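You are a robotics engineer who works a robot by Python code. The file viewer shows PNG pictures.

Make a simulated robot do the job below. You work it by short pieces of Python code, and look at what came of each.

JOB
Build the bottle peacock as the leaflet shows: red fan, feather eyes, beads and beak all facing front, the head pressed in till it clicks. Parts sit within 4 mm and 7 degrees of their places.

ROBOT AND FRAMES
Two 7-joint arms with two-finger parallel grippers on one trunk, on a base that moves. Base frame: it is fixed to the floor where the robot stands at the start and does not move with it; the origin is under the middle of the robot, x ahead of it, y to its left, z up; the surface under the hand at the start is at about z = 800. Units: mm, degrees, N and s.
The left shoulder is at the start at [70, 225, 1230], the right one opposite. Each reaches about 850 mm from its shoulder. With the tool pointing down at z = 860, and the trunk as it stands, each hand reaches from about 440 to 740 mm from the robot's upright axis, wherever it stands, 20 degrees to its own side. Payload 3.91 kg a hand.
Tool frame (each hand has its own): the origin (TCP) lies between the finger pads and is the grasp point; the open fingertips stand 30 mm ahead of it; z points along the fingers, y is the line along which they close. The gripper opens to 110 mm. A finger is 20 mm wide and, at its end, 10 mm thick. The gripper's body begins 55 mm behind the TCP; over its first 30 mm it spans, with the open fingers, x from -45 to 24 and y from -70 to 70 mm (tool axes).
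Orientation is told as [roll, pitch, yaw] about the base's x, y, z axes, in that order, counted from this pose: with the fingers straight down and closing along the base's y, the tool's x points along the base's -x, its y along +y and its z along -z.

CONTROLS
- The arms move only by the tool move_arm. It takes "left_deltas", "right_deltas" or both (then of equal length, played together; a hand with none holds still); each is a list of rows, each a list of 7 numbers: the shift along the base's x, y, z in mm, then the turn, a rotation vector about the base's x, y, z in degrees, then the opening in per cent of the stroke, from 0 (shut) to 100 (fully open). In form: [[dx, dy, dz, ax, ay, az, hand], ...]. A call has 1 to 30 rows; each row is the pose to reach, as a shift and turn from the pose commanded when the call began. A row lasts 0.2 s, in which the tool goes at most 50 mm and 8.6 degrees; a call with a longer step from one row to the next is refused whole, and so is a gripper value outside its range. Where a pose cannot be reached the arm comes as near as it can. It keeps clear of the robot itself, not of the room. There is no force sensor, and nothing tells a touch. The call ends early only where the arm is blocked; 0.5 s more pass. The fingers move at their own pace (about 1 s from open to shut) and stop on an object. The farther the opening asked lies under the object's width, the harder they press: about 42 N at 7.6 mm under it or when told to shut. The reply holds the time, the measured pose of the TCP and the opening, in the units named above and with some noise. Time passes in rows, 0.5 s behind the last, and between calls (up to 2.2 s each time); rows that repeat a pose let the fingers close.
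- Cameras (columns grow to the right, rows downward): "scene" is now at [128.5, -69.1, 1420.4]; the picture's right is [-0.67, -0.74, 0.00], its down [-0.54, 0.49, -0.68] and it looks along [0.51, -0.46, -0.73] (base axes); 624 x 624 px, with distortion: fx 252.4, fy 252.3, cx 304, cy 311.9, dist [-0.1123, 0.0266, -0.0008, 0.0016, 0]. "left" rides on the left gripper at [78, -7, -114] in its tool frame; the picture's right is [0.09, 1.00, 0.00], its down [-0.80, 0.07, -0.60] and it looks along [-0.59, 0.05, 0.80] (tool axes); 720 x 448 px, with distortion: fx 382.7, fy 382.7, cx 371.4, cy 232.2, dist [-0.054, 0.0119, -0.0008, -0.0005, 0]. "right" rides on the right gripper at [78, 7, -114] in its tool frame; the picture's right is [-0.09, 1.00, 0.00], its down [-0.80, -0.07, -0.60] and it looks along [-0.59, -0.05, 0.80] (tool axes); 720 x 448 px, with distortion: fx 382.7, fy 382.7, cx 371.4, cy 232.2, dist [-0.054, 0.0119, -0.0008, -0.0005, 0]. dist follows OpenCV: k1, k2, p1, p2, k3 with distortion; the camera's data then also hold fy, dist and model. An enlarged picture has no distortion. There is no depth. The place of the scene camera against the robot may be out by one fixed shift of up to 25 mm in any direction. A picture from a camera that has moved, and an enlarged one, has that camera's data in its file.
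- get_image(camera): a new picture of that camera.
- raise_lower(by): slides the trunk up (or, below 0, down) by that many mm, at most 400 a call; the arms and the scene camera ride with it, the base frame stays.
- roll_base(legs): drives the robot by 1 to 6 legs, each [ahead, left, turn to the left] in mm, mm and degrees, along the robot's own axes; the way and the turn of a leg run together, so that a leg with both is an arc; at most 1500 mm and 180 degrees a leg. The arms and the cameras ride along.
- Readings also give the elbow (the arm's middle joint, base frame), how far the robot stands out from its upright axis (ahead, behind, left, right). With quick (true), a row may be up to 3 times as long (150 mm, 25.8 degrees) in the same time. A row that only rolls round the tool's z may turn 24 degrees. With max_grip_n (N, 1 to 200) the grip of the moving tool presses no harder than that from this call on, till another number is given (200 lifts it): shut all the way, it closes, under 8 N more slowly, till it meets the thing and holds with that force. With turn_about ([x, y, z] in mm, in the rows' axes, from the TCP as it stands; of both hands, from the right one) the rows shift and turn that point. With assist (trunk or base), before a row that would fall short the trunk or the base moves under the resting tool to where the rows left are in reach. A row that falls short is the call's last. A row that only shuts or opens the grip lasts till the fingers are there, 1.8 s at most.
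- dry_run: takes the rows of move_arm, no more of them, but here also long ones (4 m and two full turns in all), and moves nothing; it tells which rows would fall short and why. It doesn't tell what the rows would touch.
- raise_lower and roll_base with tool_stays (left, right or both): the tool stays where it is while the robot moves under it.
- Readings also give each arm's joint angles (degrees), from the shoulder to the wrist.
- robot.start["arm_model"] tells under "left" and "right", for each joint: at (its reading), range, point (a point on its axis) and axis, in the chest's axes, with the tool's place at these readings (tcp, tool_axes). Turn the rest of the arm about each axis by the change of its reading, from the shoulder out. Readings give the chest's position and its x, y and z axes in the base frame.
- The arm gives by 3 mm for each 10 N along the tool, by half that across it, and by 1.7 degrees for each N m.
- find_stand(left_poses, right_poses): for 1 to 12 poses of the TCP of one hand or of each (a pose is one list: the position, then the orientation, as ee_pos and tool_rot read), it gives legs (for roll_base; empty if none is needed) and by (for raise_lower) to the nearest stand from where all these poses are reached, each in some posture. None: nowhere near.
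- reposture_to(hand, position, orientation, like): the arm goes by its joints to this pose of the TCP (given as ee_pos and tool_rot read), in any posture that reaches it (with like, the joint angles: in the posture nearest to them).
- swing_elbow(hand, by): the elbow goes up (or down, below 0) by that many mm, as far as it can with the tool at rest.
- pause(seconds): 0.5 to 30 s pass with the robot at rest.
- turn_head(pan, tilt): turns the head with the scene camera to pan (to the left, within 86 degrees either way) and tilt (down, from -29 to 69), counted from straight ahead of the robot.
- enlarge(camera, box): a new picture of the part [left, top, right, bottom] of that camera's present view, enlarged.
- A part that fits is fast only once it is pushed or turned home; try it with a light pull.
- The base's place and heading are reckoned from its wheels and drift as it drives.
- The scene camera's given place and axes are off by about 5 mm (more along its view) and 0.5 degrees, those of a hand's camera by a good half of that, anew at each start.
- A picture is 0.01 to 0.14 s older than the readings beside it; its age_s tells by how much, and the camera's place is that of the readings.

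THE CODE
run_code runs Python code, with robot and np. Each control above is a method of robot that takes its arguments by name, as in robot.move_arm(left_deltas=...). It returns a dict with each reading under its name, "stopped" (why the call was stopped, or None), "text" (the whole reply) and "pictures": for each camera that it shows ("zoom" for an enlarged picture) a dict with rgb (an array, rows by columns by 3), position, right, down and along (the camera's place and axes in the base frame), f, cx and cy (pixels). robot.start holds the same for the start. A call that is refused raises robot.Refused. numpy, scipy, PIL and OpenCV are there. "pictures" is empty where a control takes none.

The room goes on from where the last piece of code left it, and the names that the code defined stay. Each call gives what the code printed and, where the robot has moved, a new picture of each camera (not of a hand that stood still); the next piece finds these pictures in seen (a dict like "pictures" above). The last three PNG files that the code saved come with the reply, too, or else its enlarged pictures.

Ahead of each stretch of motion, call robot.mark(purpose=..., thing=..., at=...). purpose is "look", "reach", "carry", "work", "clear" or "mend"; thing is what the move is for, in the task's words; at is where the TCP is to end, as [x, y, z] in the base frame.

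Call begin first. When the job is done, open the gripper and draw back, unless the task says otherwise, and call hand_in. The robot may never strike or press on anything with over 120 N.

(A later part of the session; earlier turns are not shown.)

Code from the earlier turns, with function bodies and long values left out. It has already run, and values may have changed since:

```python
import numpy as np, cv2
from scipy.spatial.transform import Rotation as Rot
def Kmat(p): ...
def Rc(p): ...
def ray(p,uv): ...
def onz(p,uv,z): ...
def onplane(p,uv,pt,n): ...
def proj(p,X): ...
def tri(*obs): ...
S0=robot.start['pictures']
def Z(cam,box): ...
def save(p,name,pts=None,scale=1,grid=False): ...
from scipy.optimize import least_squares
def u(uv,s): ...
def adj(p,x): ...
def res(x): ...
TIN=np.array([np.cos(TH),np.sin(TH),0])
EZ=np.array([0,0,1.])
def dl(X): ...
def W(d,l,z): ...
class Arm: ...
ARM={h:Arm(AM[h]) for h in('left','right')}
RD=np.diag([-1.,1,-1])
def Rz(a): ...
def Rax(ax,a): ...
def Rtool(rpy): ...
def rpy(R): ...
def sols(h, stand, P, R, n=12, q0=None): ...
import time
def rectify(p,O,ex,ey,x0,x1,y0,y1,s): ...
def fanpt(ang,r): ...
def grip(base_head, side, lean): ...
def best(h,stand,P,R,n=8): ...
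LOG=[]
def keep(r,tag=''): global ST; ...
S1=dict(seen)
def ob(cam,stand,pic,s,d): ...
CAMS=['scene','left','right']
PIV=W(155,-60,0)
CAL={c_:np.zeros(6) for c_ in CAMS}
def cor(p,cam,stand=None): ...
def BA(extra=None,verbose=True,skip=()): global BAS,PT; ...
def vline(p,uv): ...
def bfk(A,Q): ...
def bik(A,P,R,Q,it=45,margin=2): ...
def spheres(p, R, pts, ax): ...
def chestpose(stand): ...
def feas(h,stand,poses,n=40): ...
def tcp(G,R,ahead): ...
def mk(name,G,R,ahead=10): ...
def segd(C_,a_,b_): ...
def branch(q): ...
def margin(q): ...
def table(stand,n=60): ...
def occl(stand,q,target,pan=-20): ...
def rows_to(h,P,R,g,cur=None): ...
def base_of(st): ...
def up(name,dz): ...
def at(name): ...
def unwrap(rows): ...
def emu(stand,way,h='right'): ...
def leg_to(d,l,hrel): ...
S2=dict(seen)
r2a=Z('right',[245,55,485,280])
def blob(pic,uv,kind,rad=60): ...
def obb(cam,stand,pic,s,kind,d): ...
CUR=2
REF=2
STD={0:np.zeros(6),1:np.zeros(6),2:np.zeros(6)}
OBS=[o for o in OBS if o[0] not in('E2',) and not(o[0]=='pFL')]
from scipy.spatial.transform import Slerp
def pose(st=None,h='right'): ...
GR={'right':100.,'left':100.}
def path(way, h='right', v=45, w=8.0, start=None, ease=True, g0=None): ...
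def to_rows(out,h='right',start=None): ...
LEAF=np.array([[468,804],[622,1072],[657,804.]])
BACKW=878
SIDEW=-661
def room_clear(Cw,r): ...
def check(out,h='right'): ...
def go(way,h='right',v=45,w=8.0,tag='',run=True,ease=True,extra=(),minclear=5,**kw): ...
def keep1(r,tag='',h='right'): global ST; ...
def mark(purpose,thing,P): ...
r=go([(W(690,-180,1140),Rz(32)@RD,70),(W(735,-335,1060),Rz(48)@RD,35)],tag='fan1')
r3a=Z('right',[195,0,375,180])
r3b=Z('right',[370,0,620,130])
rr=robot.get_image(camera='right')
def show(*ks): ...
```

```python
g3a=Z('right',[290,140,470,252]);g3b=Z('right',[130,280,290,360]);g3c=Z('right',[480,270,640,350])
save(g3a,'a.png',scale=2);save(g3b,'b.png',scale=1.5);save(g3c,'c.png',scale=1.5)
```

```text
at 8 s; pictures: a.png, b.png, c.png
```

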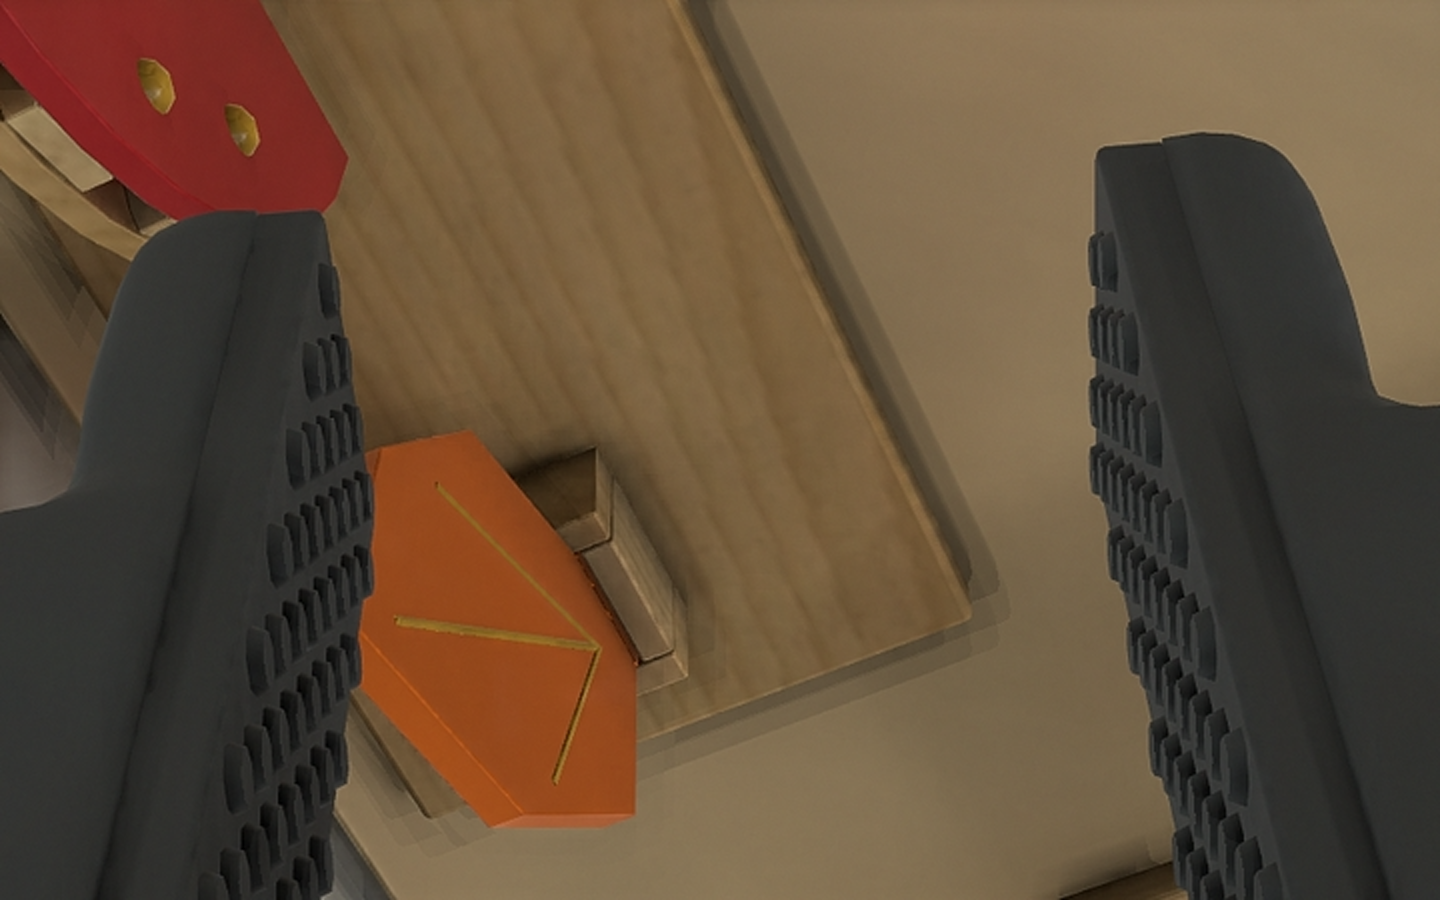

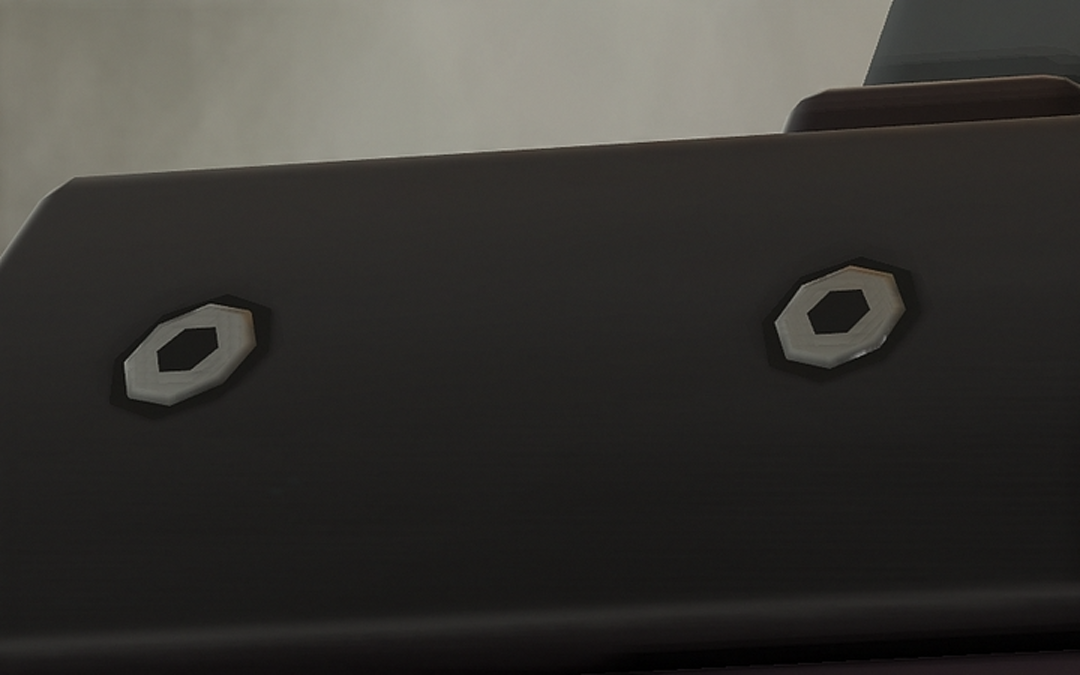

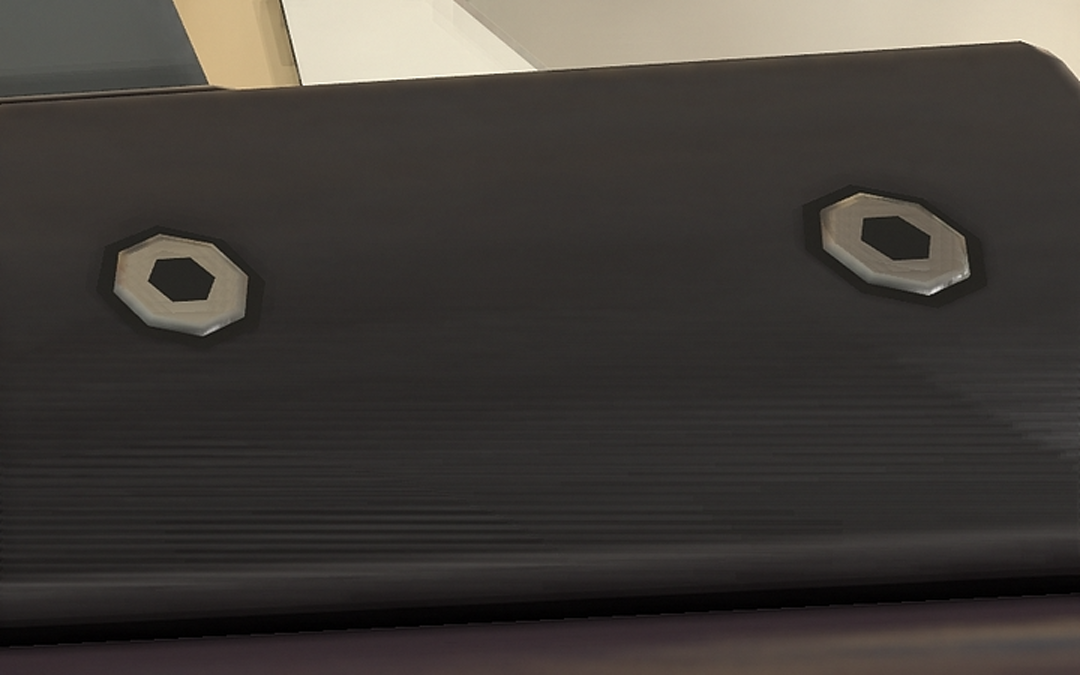

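```python
MP=np.array([77.6,7.0,-114.1]);MR=Rc(dict(right=[-0.0881,0.9961,0],down=[-0.8010,-0.0708,-0.5945],along=[-0.5922,-0.0524,0.8041]))
def camdir(p,uv): return Rc(p).T@ray(p,uv)[1]
def tool_of(p):
    R=Rc(p)@MR.T;return np.array(p['position'])-R@MP,R
FE={'so':[(camdir(g3b,u((187.5,349.5),1.5)),-1,0),(camdir(g3c,u((895.5,238),1.5)),1,0)],
    'si':[(camdir(g3b,u((838,311.5),1.5)),-1,0),(camdir(g3c,u((181.5,279.5),1.5)),1,0)],
    'junc':[(camdir(g3a,u((255,212),2)),-1,39.0),(camdir(g3a,u((1163,141),2)),1,39.0),(camdir(r2a,u((277,592),2.5)),-1,110.1),(camdir(r2a,u((1686,481),2.5)),1,110.1)],
    'tip':[(camdir(g3a,u((320,213),2)),-1,39.0),(camdir(g3a,u((1099,150),2)),1,39.0),(camdir(r2a,u((316,593),2.5)),-1,110.1),(camdir(r2a,u((1643,488),2.5)),1,110.1)]}
def mount(x): return MP+MR@x[:3],MR@Rot.from_rotvec(np.radians(x[3:])).as_matrix()
def fe_solve(x):
    o,R=mount(x);out={}
    for k,L in FE.items():
        A_=np.zeros((3,3));b_=np.zeros(3);rs=[]
        for d_,s_,gap in L:
            M=np.array([1,s_,1.]);oo=o*M-np.array([0,gap/2,0]);v=(R@d_)*M;Pm=np.eye(3)-np.outer(v,v);A_+=Pm;b_+=Pm@oo;rs.append((oo,v))
        X=np.linalg.solve(A_,b_);out[k]=(X,np.concatenate([np.cross(X-oo,v) for oo,v in rs]))
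    return out
for x in (np.zeros(6),CAL['right']):
    print({k:(v[0],round(float(np.abs(v[1]).max()),2)) for k,v in fe_solve(x).items()})
def extra(PTs,cal):
    F_=fe_solve(cal['right'])
    return np.r_[F_['so'][1]/.05,F_['si'][1]/.05,F_['junc'][1]/.15,F_['tip'][1]/.15,(F_['tip'][0]-[9.5,0.6,29.5])/[1,.5,1]]
ob('right',2,g3a,2,dict(lwV=(599,648)))
BA(extra);print({k:(v[0],round(float(np.abs(v[1]).max()),2)) for k,v in fe_solve(CAL['right']).items()},mount(CAL['right'])[0])
show(*PT)
```

```text
{'so': (array([-32.89,  89.15, -14.62]), 0.18), 'si': (array([-31.36,  48.27, -15.99]), 0.12), 'junc': (array([ 4.47,  5.71, 36.02]), 3.68), 'tip': (array([ 4.07,  2.27, 36.17]), 3.73)}
{'so': (array([ 15.  ,  52.03, -55.69]), 0.18), 'si': (array([ 15.08,  28.53, -55.75]), 0.11), 'junc': (array([ 8.82,  4.53, 32.28]), 0.84), 'tip': (array([ 8.43,  1.18, 32.43]), 0.81)}
{'scene': array([ 2.07, -1.92,  2.17, -0.58,  0.24,  0.29]), 'left': array([ 3.58, -1.33, -1.78,  0.05,  0.22,  0.01]), 'right': array([-3.44, -1.  , -2.42,  0.32, -0.16, -0.1 ]), 'shift': array([ 0.98, 12.94, -2.04])} {0: array([ 2.15, -3.02, -0.49,  0.01,  0.04, -0.06]), 1: array([ 0.26, -1.93, -0.92,  0.02,  0.04, -0.1 ]), 2: array([0., 0., 0., 0., 0., 0.])} rms 0.3772889950207587
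worst [('leafBR', 'right', 0, 1.1), ('fsFL', 'scene', 1, 1.0), ('pFR', 'right', 0, 0.9), ('rwV', 'scene', 0, 0.9), ('eG2_b', 'scene', 2, 0.9), ('dm40', 'scene', 0, 0.8), ('d40', 'scene', 0, 0.8), ('lwFL', 'scene', 1, 0.8)]
{'so': (array([ 24.19,  45.39, -64.48]), 0.02), 'si': (array([ 24.4 ,  24.82, -64.67]), 0.02), 'junc': (array([10.46,  4.19, 29.74]), 0.09), 'tip': (array([10.08,  0.87, 29.89]), 0.04)} [  80.14    3.77 -115.45]
fsFR [ 674.75 -400.68  844.88]; fsFL [ 665.43 -330.95  845.16]; fsBL [ 687.36 -327.87  844.91]; fsBR [ 696.27 -397.71  845.09]; fiFR [ 678.95 -395.19  844.34]; fiFL [ 670.53 -334.81  845.19]; fiBL [ 683.56 -332.99  844.57]; fiBR [ 691.96 -393.83  844.23]; lwFR [ 590.58 -333.18  839.91]; lwFL [ 586.58 -303.27  840.48]; lwBL [ 601.79 -301.28  840.37]; lwBR [ 605.86 -330.87  840.29]; rwFR [ 605.45 -447.52  840.64]; rwFL [ 601.19 -417.26  842.21]; rwBL [ 616.61 -415.85  841.12]; rwBR [ 620.81 -445.8   840.69]; pFR [ 568.43 -478.67  823.51]; pBR [ 723.97 -458.15  822.83]; speck [ 742.55 -368.1   798.52]; pBL [ 698.99 -261.9   820.94]; btop [ 491.08 -346.44  949.5 ]; d60 [ 803.72 -295.35  869.08]; d40 [ 803.71 -309.33  886.1 ]; d20 [ 803.61 -328.33  897.23]; d0 [ 803.49 -349.82  901.09]; dm20 [ 803.49 -371.39  897.47]; dm40 [ 803.67 -390.29  886.29]; dm60 [ 803.71 -404.53  869.36]; fanL [ 804.25 -275.3   838.  ]; fanR [ 803.71 -424.66  838.7 ]; rwV [ 806.66 -452.87  839.2 ]; lwV [ 807.4  -197.94  837.75]; rwTip [ 806.84 -511.79  911.28]; r1FR [ 765.48 -539.03  805.93]; eP_b [808.45 -15.43 935.19]; eG1_f [707.62 -69.55 936.41]; leafBR [ 654.49 -148.96  802.03]; eG2_b [809.55  92.84 934.42]; eG1_b [809.63  38.8  934.02]; eY_b [809.51 -69.85 933.6 ]; leaf0 [ 464.62 -143.35  801.61]; leaf1 [ 468.28 -134.32  808.41]; leaf2 [471.9  -76.56 811.76]; leaf3 [473.79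   9.24 812.85]; leaf4 [506.27 -77.52 871.05]; leaf5 [477.24 278.78 801.27]; leaf6 [481.19 269.99 805.89]; K1 [ 606.48   13.75 1041.94]; K2 [ 615.56   14.01 1058.08]; lwTip [ 807.31 -257.36  910.49]; E1 [ 618.06  113.11 1058.7 ]
at 8 s; pictures: none, as the robot has not moved
```

```python
def pose(st=None,h='right'):
    if st is None and h=='right':
        return tool_of(robot.get_image(camera='right')['pictures']['right'])
    st=st or ST;return np.array(st[h+'_ee_pos'],float),Rtool(st[h+'_tool_rot'])
P_,R_=pose();print(dl(P_),rpy(R_))
def go(way,h='right',v=45,w=8.0,tag='',run=True,ease=True,extra=(),minclear=5,start=None,**kw):
    global GOAL
    st0=start or pose(h=h)
    out=path(way,h,v,w,ease=ease,start=st0)+list(extra);rows=to_rows(out,h,start=st0)
    ck=check(out,h);print(len(rows),'rows',ck)
    txt=robot.dry_run(**{h+'_deltas':rows[:30]})['text']
    if not txt.startswith('every row'):print('DRY',txt);return None
    if min(x[0] for x in ck[0].values())<minclear:print('too close; not run');return None
    if not run:return None
    assert len(rows)<=30
    r=robot.move_arm(**{h+'_deltas':rows},**kw);GR[h]=rows[-1][6];keep1(r,tag,h);GOAL=out[-1]
    P,R=pose(r,h);print('   miss',dl(P-out[-1][0]),dl(np.degrees(Rot.from_matrix(R@out[-1][1].T).as_rotvec())))
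    return r
def settled():
    P,R=pose();print('settled dl',dl(P),rpy(R),'miss',dl(P-GOAL[0]),dl(np.degrees(Rot.from_matrix(R@GOAL[1].T).as_rotvec())));return P,R
Rfan=grip(-22.5,-1,0)
r=go([(W(795,-348,1005),Rz(65)@RD,32),(W(810,-350,958),Rfan,30)],tag='fan2',v=35)
```

```text
[ 733.97 -331.34 1059.24] [ 0.15 -0.19 47.84]
5 rows ({'back': (12, 4), 'side': (202, 4), 'leaf': (172, 0), 'table': (124, 4)}, array([ -5., 115., -40.,  74., -51.,  36.,  26.]), 0.0)
fan2 stopped: None t 9.7 dl [ 809.21 -350.19  958.2 ] [0.1, -0.1, 67.7] gap 32.8 q [-1.7, 115.3, -42.7, 75.4, -51.6, 35.0, 25.5] elbow [ 532. -302. 1345.] chest z 1229.7
   miss [-0.79 -0.19  0.2 ] [0.1 0.1 0.2]
at 10 s; pictures: scene, right
```

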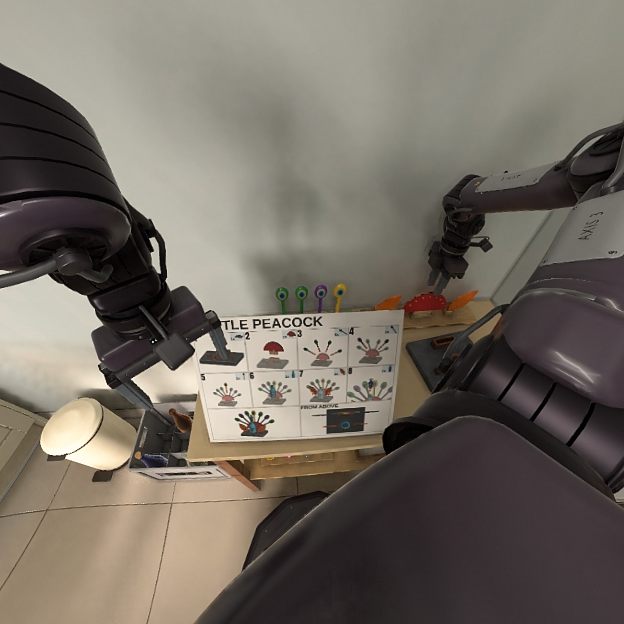

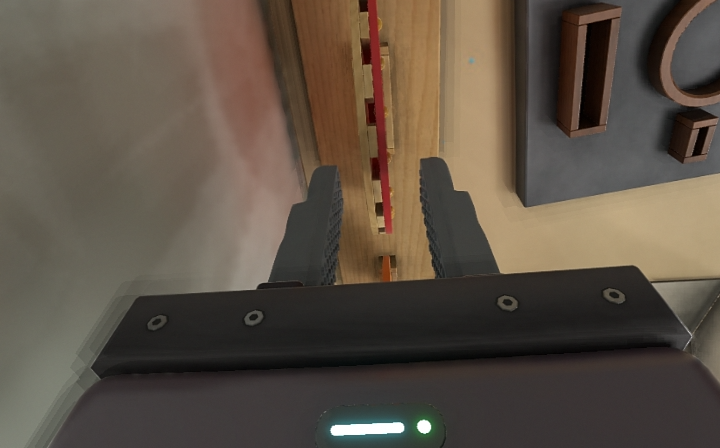

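```python
P_,R_=settled()
r4a=Z('right',[310,0,440,125]);r4b=Z('right',[320,115,450,240]);r4c=Z('right',[510,0,720,170])
save(r4a,'a.png',scale=2);save(r4b,'b.png',scale=2);save(r4c,'c.png',scale=2)
```

```text
settled dl [ 808.12 -348.83  957.84] [ 0.17 -0.05 67.72] miss [-1.88  1.17 -0.16] [0.05 0.17 0.22]
at 10 s; pictures: a.png, b.png, c.png
```

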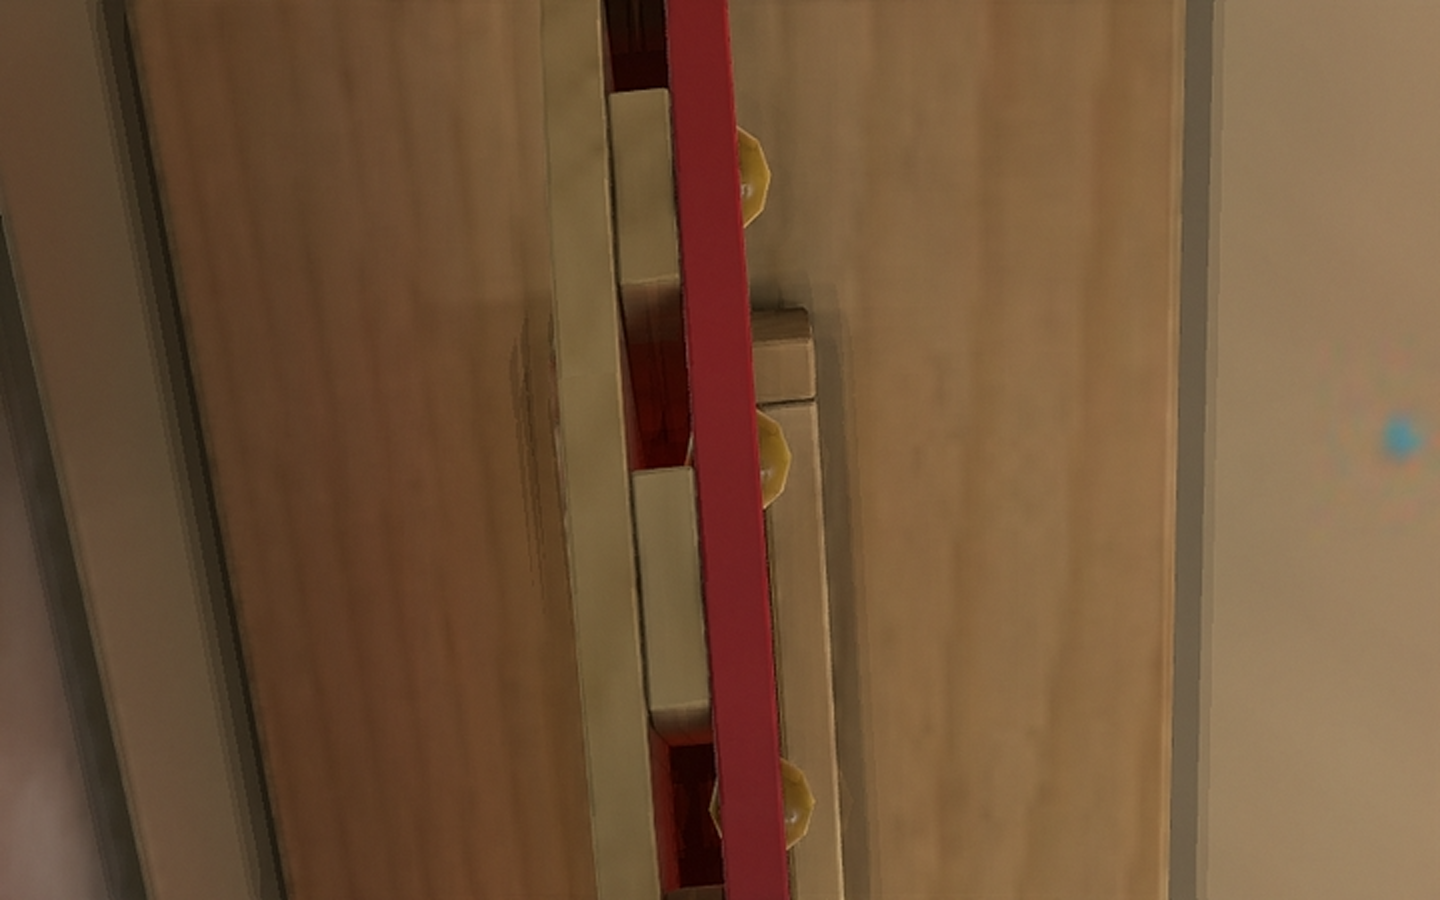

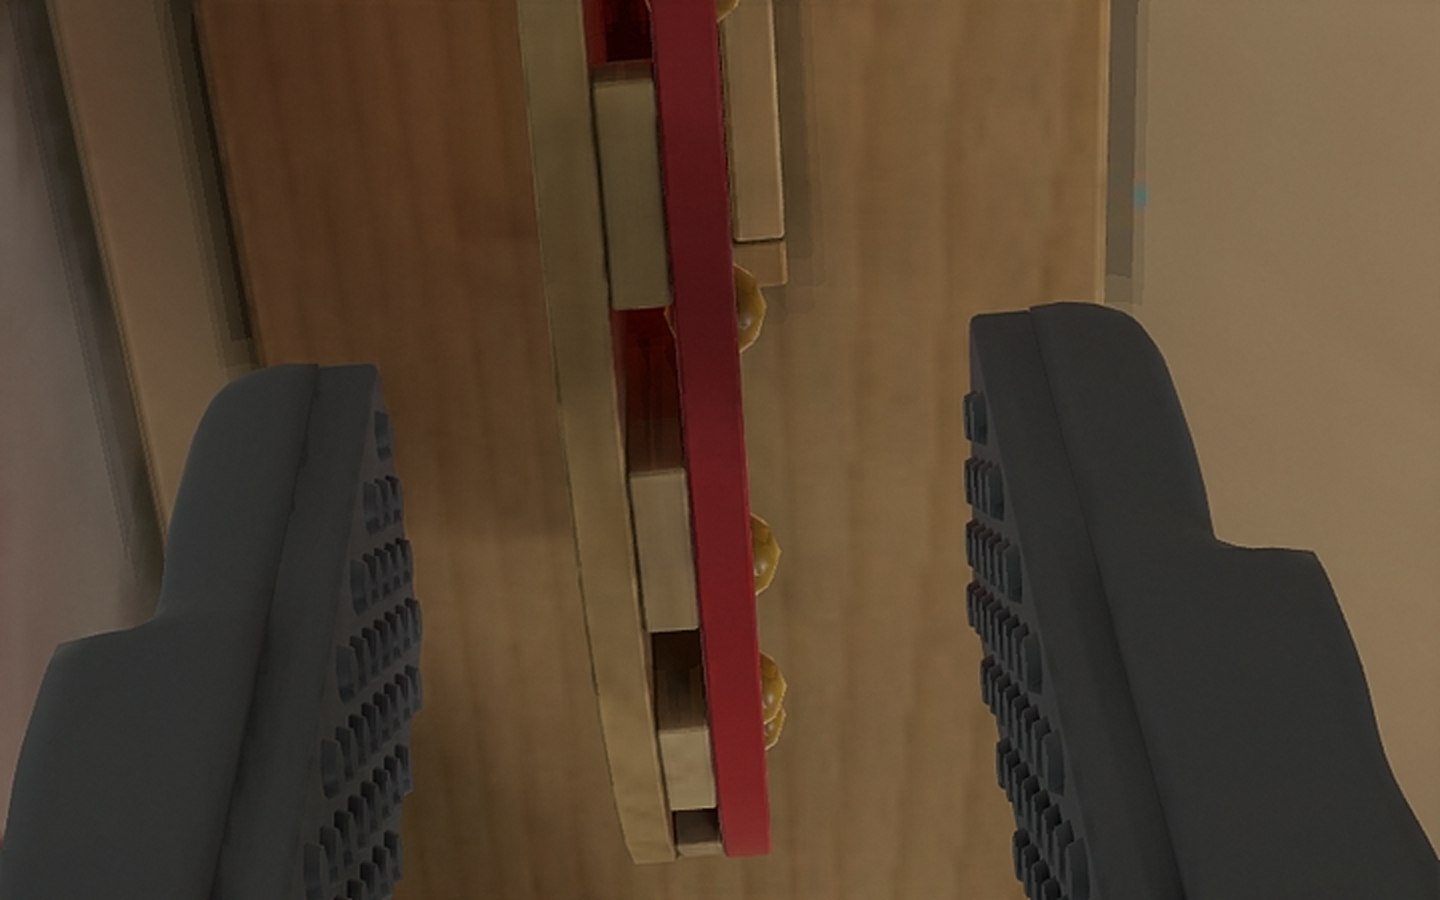

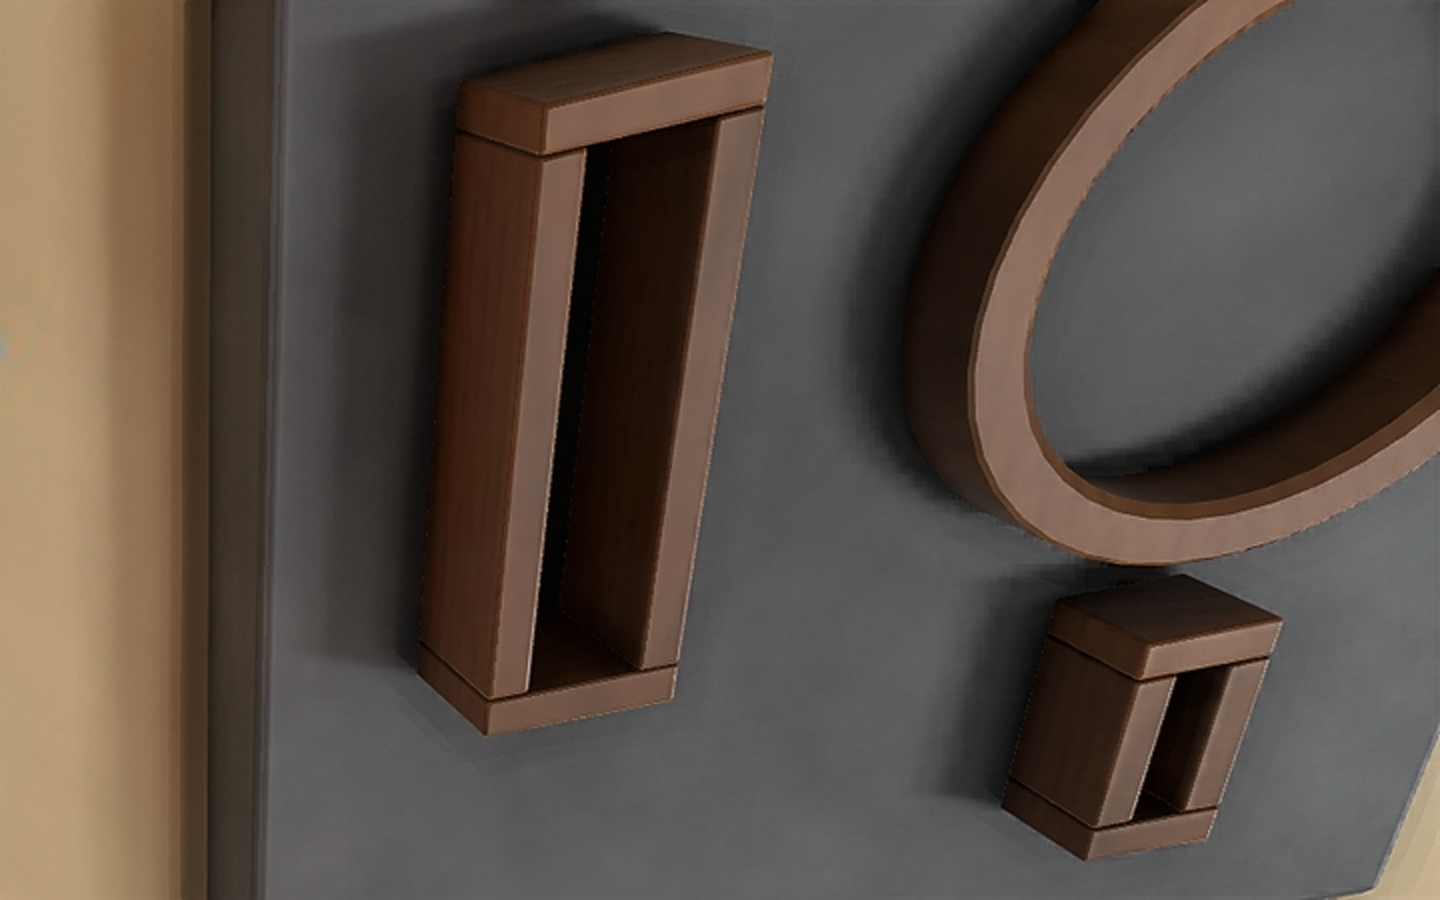

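```python
d_=robot.dry_run(right_deltas=[[0,0,-10,0,0,0,30]]);print(d_.keys())
for i in range(3): print(dl(pose()[0]),rpy(pose()[1]))
r=robot.pause(seconds=0.5);keep1(r,'p');print(dl(pose()[0]),rpy(pose()[1]),r['chest position'],r['chest axes'][2],r['left_ee_pos'])
print([(t_,l_['chest position'],l_['left_ee_pos']) for t_,l_ in LOG])
```

```text
dict_keys(['stopped', 'text', 'every row is in reach', 'pictures'])
[ 808.12 -348.83  957.84] [ 0.17 -0.05 67.72]
[ 808.12 -348.83  957.84] [ 0.17 -0.05 67.72]
[ 808.12 -348.83  957.84] [ 0.17 -0.05 67.72]
p stopped: None t 10.2 dl [ 809.34 -350.24  958.1 ] [0.1, -0.1, 67.7] gap 32.8 q [-1.7, 115.3, -42.7, 75.4, -51.7, 35.0, 25.5] elbow [ 532. -302. 1345.] chest z 1229.7
[ 808.19 -348.92  957.82] [ 0.2  -0.03 67.73] [166.3, -22.5, 1229.7] [0.0036, -0.0021, 1.0] [535.7, 25.1, 1123.0]
[('roll1', [125.5, -118.3, 1229.5], [448.1, -303.4, 1122.9]), ('roll2', [167.0, -20.4, 1228.7], [536.0, 26.8, 1123.0]), ('fan1', [165.9, -22.5, 1229.7], [535.8, 24.9, 1122.9]), ('fan2', [166.2, -22.5, 1229.7], [535.6, 25.2, 1123.0]), ('p', [166.3, -22.5, 1229.7], [535.7, 25.1, 1123.0])]
at 10 s; pictures: scene
```

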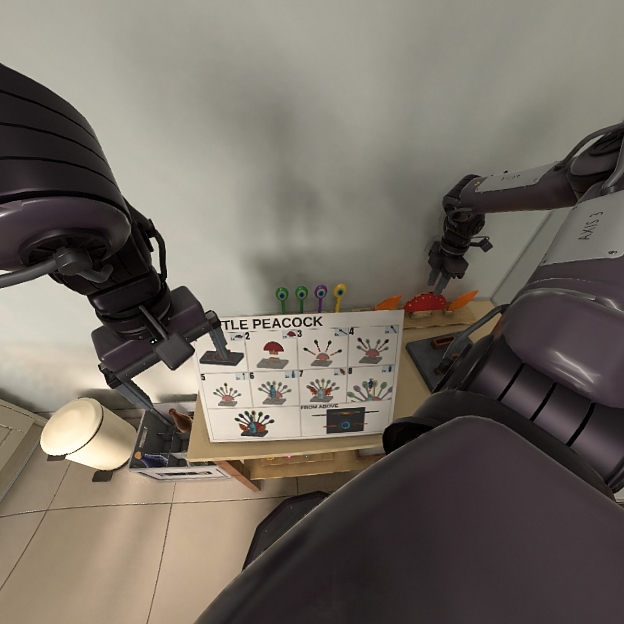

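```python
from scipy.sparse import lil_matrix
VW={}
def vkey(p,cam): return (cam,)+tuple(np.round(np.array(p['position']),1))
def cor(p,cam,stand=None,view=True):
    x=CAL[cam];y=STD[CUR if stand is None else stand]
    R0=Rc(p);pos=np.array(p['position'])+R0@x[:3]+(CAL['shift'] if cam=='scene' else 0);R=R0@Rot.from_rotvec(np.radians(x[3:])).as_matrix()
    w_=VW.get(vkey(p,cam)) if view else None
    if w_ is not None: pos=pos+w_[:3];R=Rot.from_rotvec(np.radians(w_[3:])).as_matrix()@R
    Rs=Rot.from_rotvec(np.radians(y[3:])).as_matrix();pos=Rs@(pos-PIV)+PIV+y[:3];R=Rs@R
    q=dict(p);q['position']=pos;q['right'],q['down'],q['along']=R.T;return q
def BA(extra=None,verbose=True,skip=()):
    global PT,BAS
    O=[o for o in OBS if o[0] not in skip]
    cnt={}
    for o in O: cnt.setdefault(o[0],set()).add((o[1],tuple(np.round(np.array(o[3]['position'])/15))))
    names=[k for k,v in cnt.items() if len(v)>1];O=[o for o in O if o[0] in names]
    X0=np.array([tri(*[(cor(o[3],o[1],o[2]),o[4]) for o in O if o[0]==k])[0] for k in names])
    sts=[s_ for s_ in STD if s_!=REF];vks=sorted(set(vkey(o[3],o[1]) for o in O))
    idx=np.array([names.index(o[0]) for o in O]);ci=np.array([CAMS.index(o[1]) for o in O]);si=np.array([sts.index(o[2])+1 if o[2]!=REF else 0 for o in O]);vi=np.array([vks.index(vkey(o[3],o[1])) for o in O])
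    R0=np.array([Rc(o[3]) for o in O]);P0=np.array([o[3]['position'] for o in O]);V=np.array([Rc(o[3]).T@ray(o[3],o[4])[1] for o in O])
    wt=np.array([1/np.hypot(0.8/o[3]['f'],0.0003) for o in O]);n1=21+6*len(sts);n2=n1+6*len(vks)
    def unpack(x):
        return x[:18].reshape(3,6),x[18:21],np.r_[np.zeros((1,6)),x[21:n1].reshape(-1,6)],x[n1:n2].reshape(-1,6),x[n2:].reshape(-1,3)
    def f(x):
        c_,sh,s_,w_,X=unpack(x);rm=lambda a_:Rot.from_rotvec(np.radians(a_[:,3:])).as_matrix()
        Rs=rm(s_)[si]
        pos=P0+np.einsum('nij,nj->ni',R0,c_[ci,:3])+(ci==0)[:,None]*sh+w_[vi,:3];pos=np.einsum('nij,nj->ni',Rs,pos-PIV)+PIV+s_[si,:3]
        v=np.einsum('nij,nj->ni',Rs@rm(w_)[vi]@R0@rm(c_)[ci],V)
        D=X[idx]-pos;e=np.cross(D,v);f.e=e
        out=[(e*(wt/np.linalg.norm(D,axis=1))[:,None]).ravel(),sh/14,c_[0,:3]/5,c_[0,3:]/.5,(c_[1:,:3]/2.5).ravel(),(c_[1:,3:]/.3).ravel(),(s_[1:]/np.array([8,8,.5,.04,.04,1])).ravel(),(w_/np.array([.7,.7,.7,.1,.1,.1])).ravel()]
        if extra: out.append(extra(dict(zip(names,X)),dict(zip(CAMS,c_))))
        return np.concatenate(out)
    x0=np.r_[np.concatenate([CAL[c_] for c_ in CAMS]),CAL['shift'],np.concatenate([STD[s_] for s_ in sts]),np.concatenate([VW.get(k,np.zeros(6)) for k in vks]),X0.ravel()]
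    s=least_squares(f,x0,loss='soft_l1',f_scale=2,x_scale='jac',max_nfev=25);f(s.x);c_,sh,s_,w_,X=unpack(s.x);BAS=s
    for i,k in enumerate(CAMS):CAL[k]=c_[i].copy()
    CAL['shift']=sh.copy()
    for i,k in enumerate(sts):STD[k]=s_[i+1].copy()
    for i,k in enumerate(vks):VW[k]=w_[i].copy()
    PT=dict(zip(names,X));e=np.linalg.norm(f.e,axis=1)
    if verbose:
        print(CAL,STD,'rms',np.sqrt((e**2).mean()))
        print('worst',[(O[i][0],O[i][1],O[i][2],round(float(e[i]),1)) for i in np.argsort(-e)[:6]])
ob('right',2,r4c,2,dict(fsBR=(547,107),fsFR=(772,52),fsFL=(674,698),fsBL=(486,736),fiBR=(586,149),fiFR=(719,116),fiFL=(641,669),fiBL=(528,692),lwBR=(1150,647),lwFR=(1283,618),lwFL=(1211,838),lwBL=(1086,860)))
ob('right',2,r4a,2,dict(speck=(1400,438)))
ob('right',2,r4b,2,dict(fanL=(771,853)))
def extra(PTs,cal):
    F_=fe_solve(cal['right'])
    o=[F_['so'][1]/.05,F_['si'][1]/.05,F_['junc'][1]/.15,F_['tip'][1]/.15,(F_['tip'][0]-[9.8,0.7,29.8])/[.7,.5,.7]]
    for grp in (['fsFR','fsFL','fsBL','fsBR','fiFR','fiFL','fiBL','fiBR'],['lwFR','lwFL','lwBL','lwBR','rwFR','rwFL','rwBL','rwBR']):
        z=np.array([PTs[k][2] for k in grp]);o.append((z-z.mean())/.3)
    return np.concatenate(o)
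t=time.time();BA(extra);print(time.time()-t)
for k,v in VW.items():print(k,v)
show(*PT)
```

```text
{'scene': array([ 4.15, -1.35,  2.18, -0.32,  0.22,  0.4 ]), 'left': array([ 1.44, -1.96, -1.38, -0.22,  0.18,  0.07]), 'right': array([-3.49, -0.88, -2.09,  0.15, -0.11, -0.12]), 'shift': array([ 3.44, 13.09, -5.03])} {0: array([ 3.33, -2.2 , -0.1 ,  0.  , -0.  , -0.07]), 1: array([ 1.21, -0.06, -0.09,  0.02, -0.  , -0.03]), 2: array([0., 0., 0., 0., 0., 0.])} rms 0.8632987814870047
worst [('fanL', 'right', 2, 11.0), ('fanL', 'right', 1, 1.7), ('fanL', 'scene', 0, 1.5), ('fanL', 'right', 2, 1.3), ('fsFL', 'scene', 1, 1.1), ('fanL', 'scene', 1, 1.0)]
7.2500975131988525
('left', np.float64(293.5), np.float64(-58.5), np.float64(1237.4)) [-0.12 -0.1   0.08 -0.01  0.01 -0.02]
('left', np.float64(373.9), np.float64(-280.9), np.float64(1237.4)) [ 0.15  0.29 -0.17  0.06 -0.04  0.04]
('left', np.float64(462.8), np.float64(-0.4), np.float64(1237.8)) [-0.06 -0.15  0.09 -0.03 -0.02 -0.01]
('right', np.float64(233.6), np.float64(-558.1), np.float64(1275.9)) [-0.03 -0.28 -0.34 -0.02  0.03 -0.03]
('right', np.float64(270.2), np.float64(-368.8), np.float64(1275.5)) [ 0.36 -0.05 -0.09 -0.   -0.02 -0.03]
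('right', np.float64(494.0), np.float64(-640.3), np.float64(1173.1)) [ 0.27  0.18  1.6   0.05 -0.08  0.1 ]
('right', np.float64(519.4), np.float64(-306.8), np.float64(1275.5)) [-0.58  0.02  0.39 -0.05  0.02  0.04]
('right', np.float64(577.5), np.float64(-700.9), np.float64(1071.9)) [-0.02  0.05 -1.39 -0.01  0.19 -0.13]
('scene', np.float64(128.5), np.float64(-69.1), np.float64(1420.4)) [-0.21  0.14 -0.19  0.02 -0.01  0.02]
('scene', np.float64(216.3), np.float64(-227.6), np.float64(1420.3)) [-0.11 -0.01  0.33  0.03 -0.01 -0.02]
('scene', np.float64(304.5), np.float64(-53.0), np.float64(1420.4)) [ 0.33 -0.1  -0.15 -0.04  0.01 -0.01]
fsFR [ 675.76 -398.53  847.09]; fsFL [ 666.39 -329.29  847.11]; fsBL [ 688.26 -326.23  847.05]; fsBR [ 697.39 -395.57  847.15]; fiFR [ 679.54 -393.05  847.09]; fiFL [ 671.5  -333.22  847.14]; fiBL [ 684.42 -331.39  846.95]; fiBR [ 692.49 -391.34  847.15]; lwFR [ 591.72 -331.26  842.19]; lwFL [ 587.64 -301.64  842.4 ]; lwBL [ 602.78 -299.68  842.39]; lwBR [ 606.87 -329.11  842.41]; rwFR [ 606.76 -445.47  842.36]; rwFL [ 603.02 -415.71  842.57]; rwBL [ 618.06 -414.02  842.44]; rwBR [ 622.12 -443.78  842.38]; pFR [ 570.12 -476.7   824.72]; pBR [ 725.08 -456.02  825.12]; speck [ 742.99 -366.33  801.73]; pBL [ 699.67 -260.34  824.  ]; btop [ 492.2  -344.62  950.22]; d60 [ 803.84 -293.68  872.02]; d40 [ 803.9  -307.68  888.79]; d20 [ 803.9  -326.62  899.69]; d0 [ 803.92 -348.08  903.52]; dm20 [ 803.98 -369.59  899.85]; dm40 [ 804.15 -388.43  888.77]; dm60 [ 804.16 -402.53  872.04]; fanL [ 803.62 -272.91  843.24]; fanR [ 804.05 -422.52  841.69]; rwV [ 807.06 -450.66  842.12]; lwV [ 807.35 -196.54  841.32]; rwTip [ 808.24 -510.49  912.46]; r1FR [ 766.62 -536.69  808.35]; eP_b [806.95 -15.63 939.1 ]; eG1_f [707.25 -69.22 939.33]; leafBR [ 655.7  -147.34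  804.06]; eG2_b [808.06  91.9  938.31]; eG1_b [807.74  38.04 938.43]; eY_b [807.93 -69.52 937.64]; leaf0 [ 465.95 -142.14  805.14]; leaf1 [ 469.56 -133.19  811.94]; leaf2 [473.14 -75.87 815.48]; leaf3 [475.02   9.25 816.84]; leaf4 [506.96 -76.95 874.51]; leaf5 [478.62 276.37 806.16]; leaf6 [482.53 267.67 810.76]; K1 [ 606.59   13.21 1044.02]; K2 [ 615.55   13.47 1059.98]; lwTip [ 806.49 -255.5   913.91]; E1 [ 619.37  111.62 1059.27]
at 10 s; pictures: none, as the robot has not moved
```

```python
OBS=[o for o in OBS if not(o[0]=='fanL' and abs(o[3]['position'][0]-577.5)<1)]
BA(extra)
for k,v in VW.items():
    if k[0]=='right':print(k[1:],v)
show('fiFR','fiFL','fiBL','fiBR','d60','d0','dm60','fanL','fanR','speck','pBR')
D_=np.array([dl(PT[k]) for k in('d60','d40','d20','d0','dm20','dm40','dm60')]);an=np.radians([60,40,20,0,-20,-40,-60])
s=least_squares(lambda x:np.r_[D_[:,1]-x[0]-x[2]*np.sin(an+x[3]),D_[:,2]-x[1]-x[2]*np.cos(an+x[3])],[-348,840,63,0]);print(s.x,np.degrees(s.x[3]),s.fun)
fl,fz=s.x[:2]
def oncyl(p,uv,C0,ax,r):
    o,v=ray(p,uv);oo=o-C0;oo-=ax*(oo@ax);vv=v-ax*(v@ax);a_=vv@vv;b_=oo@vv;c_=oo@oo-r*r;t=(-b_-np.sqrt(b_*b_-a_*c_))/a_;return o+t*v
C0=W(810,fl,fz)
for pic,L in ((r4a,[(543,90),(606,90),(670,90),(734,90),(563,470),(632,470),(695,467),(760,467),(582,712),(648,712),(712,706),(778,706),(610,93),(620,285),(633,472),(650,713)]),(r4b,[(527,80),(592,80),(657,78),(722,78),(570,473),(628,473),(687,471),(748,470),(612,727),(660,729),(711,727),(762,725),(594,82),(613,308),(630,474),(648,632),(661,729),(668,808)])):
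    pc=cor(pic,'right')
    for uv in L:
        X=dl(oncyl(pc,u(uv,2),C0,TIN,75));print(uv,round(X[0],2),round(np.degrees(np.arctan2(X[1]-fl,X[2]-fz)),2),end=' | ')
    print()
def truetool(p=None):
    p=p or robot.get_image(camera='right')['pictures']['right']
    pc=cor(p,'right');o,R=mount(CAL['right']);Rt=Rc(pc)@R.T;return pc['position']-Rt@o,Rt
P_,R_=truetool(r4a);print(dl(P_),rpy(R_))
```

```text
{'scene': array([ 3.59, -1.75,  2.4 , -0.49,  0.24,  0.34]), 'left': array([ 1.88, -1.83, -1.48, -0.09,  0.27,  0.08]), 'right': array([-3.46, -0.71, -2.15,  0.29, -0.13, -0.13]), 'shift': array([ 2.98, 13.21, -4.09])} {0: array([ 2.99, -1.77, -0.06,  0.01, -0.  , -0.09]), 1: array([ 0.8 , -0.26, -0.12,  0.01,  0.01, -0.07]), 2: array([0., 0., 0., 0., 0., 0.])} rms 0.30203596098944957
worst [('fsFL', 'scene', 1, 1.1), ('r1FR', 'right', 0, 1.0), ('rwV', 'scene', 0, 0.9), ('pBR', 'scene', 0, 0.9), ('fanL', 'scene', 0, 0.8), ('pFR', 'right', 0, 0.7)]
(np.float64(233.6), np.float64(-558.1), np.float64(1275.9)) [ 0.06 -0.19 -0.47 -0.03  0.05 -0.05]
(np.float64(270.2), np.float64(-368.8), np.float64(1275.5)) [ 0.4  -0.03 -0.17  0.02 -0.02 -0.02]
(np.float64(494.0), np.float64(-640.3), np.float64(1173.1)) [ 0.18  0.33  0.99  0.05 -0.    0.01]
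(np.float64(519.4), np.float64(-306.8), np.float64(1275.5)) [-0.41  0.22 -0.14  0.04  0.02  0.05]
(np.float64(577.5), np.float64(-700.9), np.float64(1071.9)) [-0.13 -0.51 -0.06 -0.04 -0.   -0.01]
fiFR [ 678.82 -393.68  845.38]; fiFL [ 670.74 -333.51  845.52]; fiBL [ 683.71 -331.66  845.3 ]; fiBR [ 691.85 -391.93  845.39]; d60 [ 803.7  -294.02  869.8 ]; d0 [ 803.81 -348.51  901.45]; dm60 [ 804.04 -403.23  869.73]; fanL [ 804.19 -273.96  838.82]; fanR [ 803.91 -423.27  839.24]; speck [ 742.8  -366.75  799.1 ]; pBR [ 724.5  -456.79  823.06]
[-348.54  838.32   63.08   -0.  ] -0.025921363116002745 [-0.1  -0.   -0.01  0.06  0.04  0.06 -0.04 -0.08  0.02  0.06  0.05  0.14 -0.09 -0.1 ]
(543, 90) 816.27 -55.46 | (606, 90) 812.33 -55.07 | (670, 90) 808.34 -54.68 | (734, 90) 804.37 -54.3 | (563, 470) 816.34 -35.47 | (632, 470) 812.14 -35.18 | (695, 467) 808.3 -35.06 | (760, 467) 804.36 -34.79 | (582, 712) 816.28 -24.5 | (648, 712) 812.23 -24.25 | (712, 706) 808.28 -24.27 | (778, 706) 804.24 -24.02 | (610, 93) 812.09 -54.86 | (620, 285) 812.14 -44.12 | (633, 472) 812.09 -35.09 | (650, 713) 812.11 -24.19 | 
(527, 80) 816.09 -15.68 | (592, 80) 812.13 -15.44 | (657, 78) 808.16 -15.29 | (722, 78) 804.21 -15.06 | (570, 473) 815.87 4.2 | (628, 473) 812.06 4.46 | (687, 471) 808.18 4.6 | (748, 470) 804.17 4.81 | (612, 727) 815.2 23.32 | (660, 729) 811.74 23.87 | (711, 727) 808.03 24.03 | (762, 725) 804.31 24.2 | (594, 82) 812.02 -15.35 | (613, 308) 812.04 -4.58 | (630, 474) 811.94 4.53 | (648, 632) 811.81 15.2 | (661, 729) 811.67 23.88 | (668, 808) 811.94 34.12 | 
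[ 808.23 -349.43  957.73] [ 0.16 -0.01 67.71]
at 10 s; pictures: none, as the robot has not moved
```

```python
def hold(P,R,g,n=1): return [(P,R,g)]*n
Pg=W(810.2,-348.5,903);Rg=Rz(67.68)@RD
r=go([(Pg+EZ*35,Rg,28),(Pg,Rg,26)],start=(P_,R_),v=28,extra=hold(Pg,Rg,0),tag='fan grip',max_grip_n=30)
```

```text
4 rows ({'back': (12, 3), 'side': (203, 0), 'leaf': (181, 2), 'table': (69, 2)}, array([-10., 108., -36.,  71., -50.,  31.,  25.]), 0.0)
fan grip stopped: None t 12.7 dl [ 810.35 -352.42  904.2 ] [-0.3, -0.2, 67.5] gap 11.2 q [-5.6, 108.5, -40.6, 72.3, -48.9, 30.4, 25.4] elbow [ 543. -309. 1315.] chest z 1229.7
   miss [ 0.15 -3.92  1.2 ] [ 0.2  -0.3  -0.18]
at 13 s; pictures: scene, right
```

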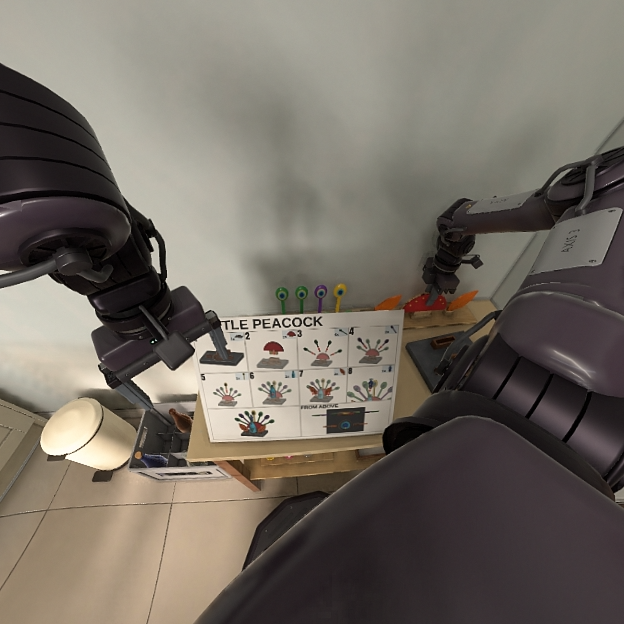

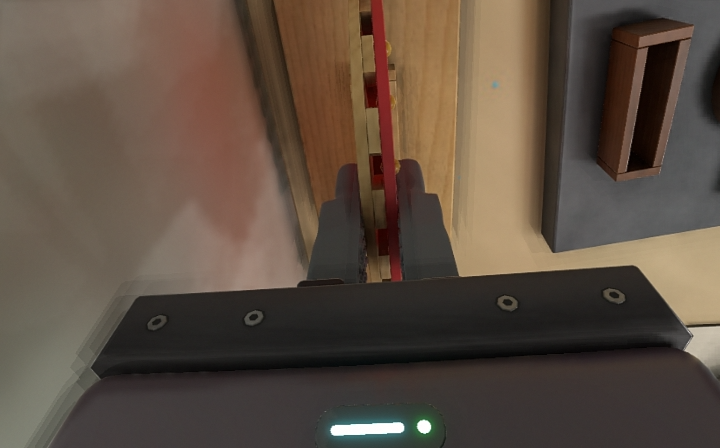

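```python
settled()
r5a=Z('right',[310,0,450,130]);r5b=Z('right',[310,130,460,290]);r5c=Z('right',[480,10,720,260])
save(r5a,'a.png',scale=2);save(r5b,'b.png',scale=2);save(r5c,'c.png',scale=2.5)
```

```text
settled dl [ 810.34 -351.06  903.12] [-0.27  0.01 67.61] miss [ 0.14 -2.56  0.12] [-0.01 -0.27 -0.07]
at 13 s; pictures: a.png, b.png, c.png
```

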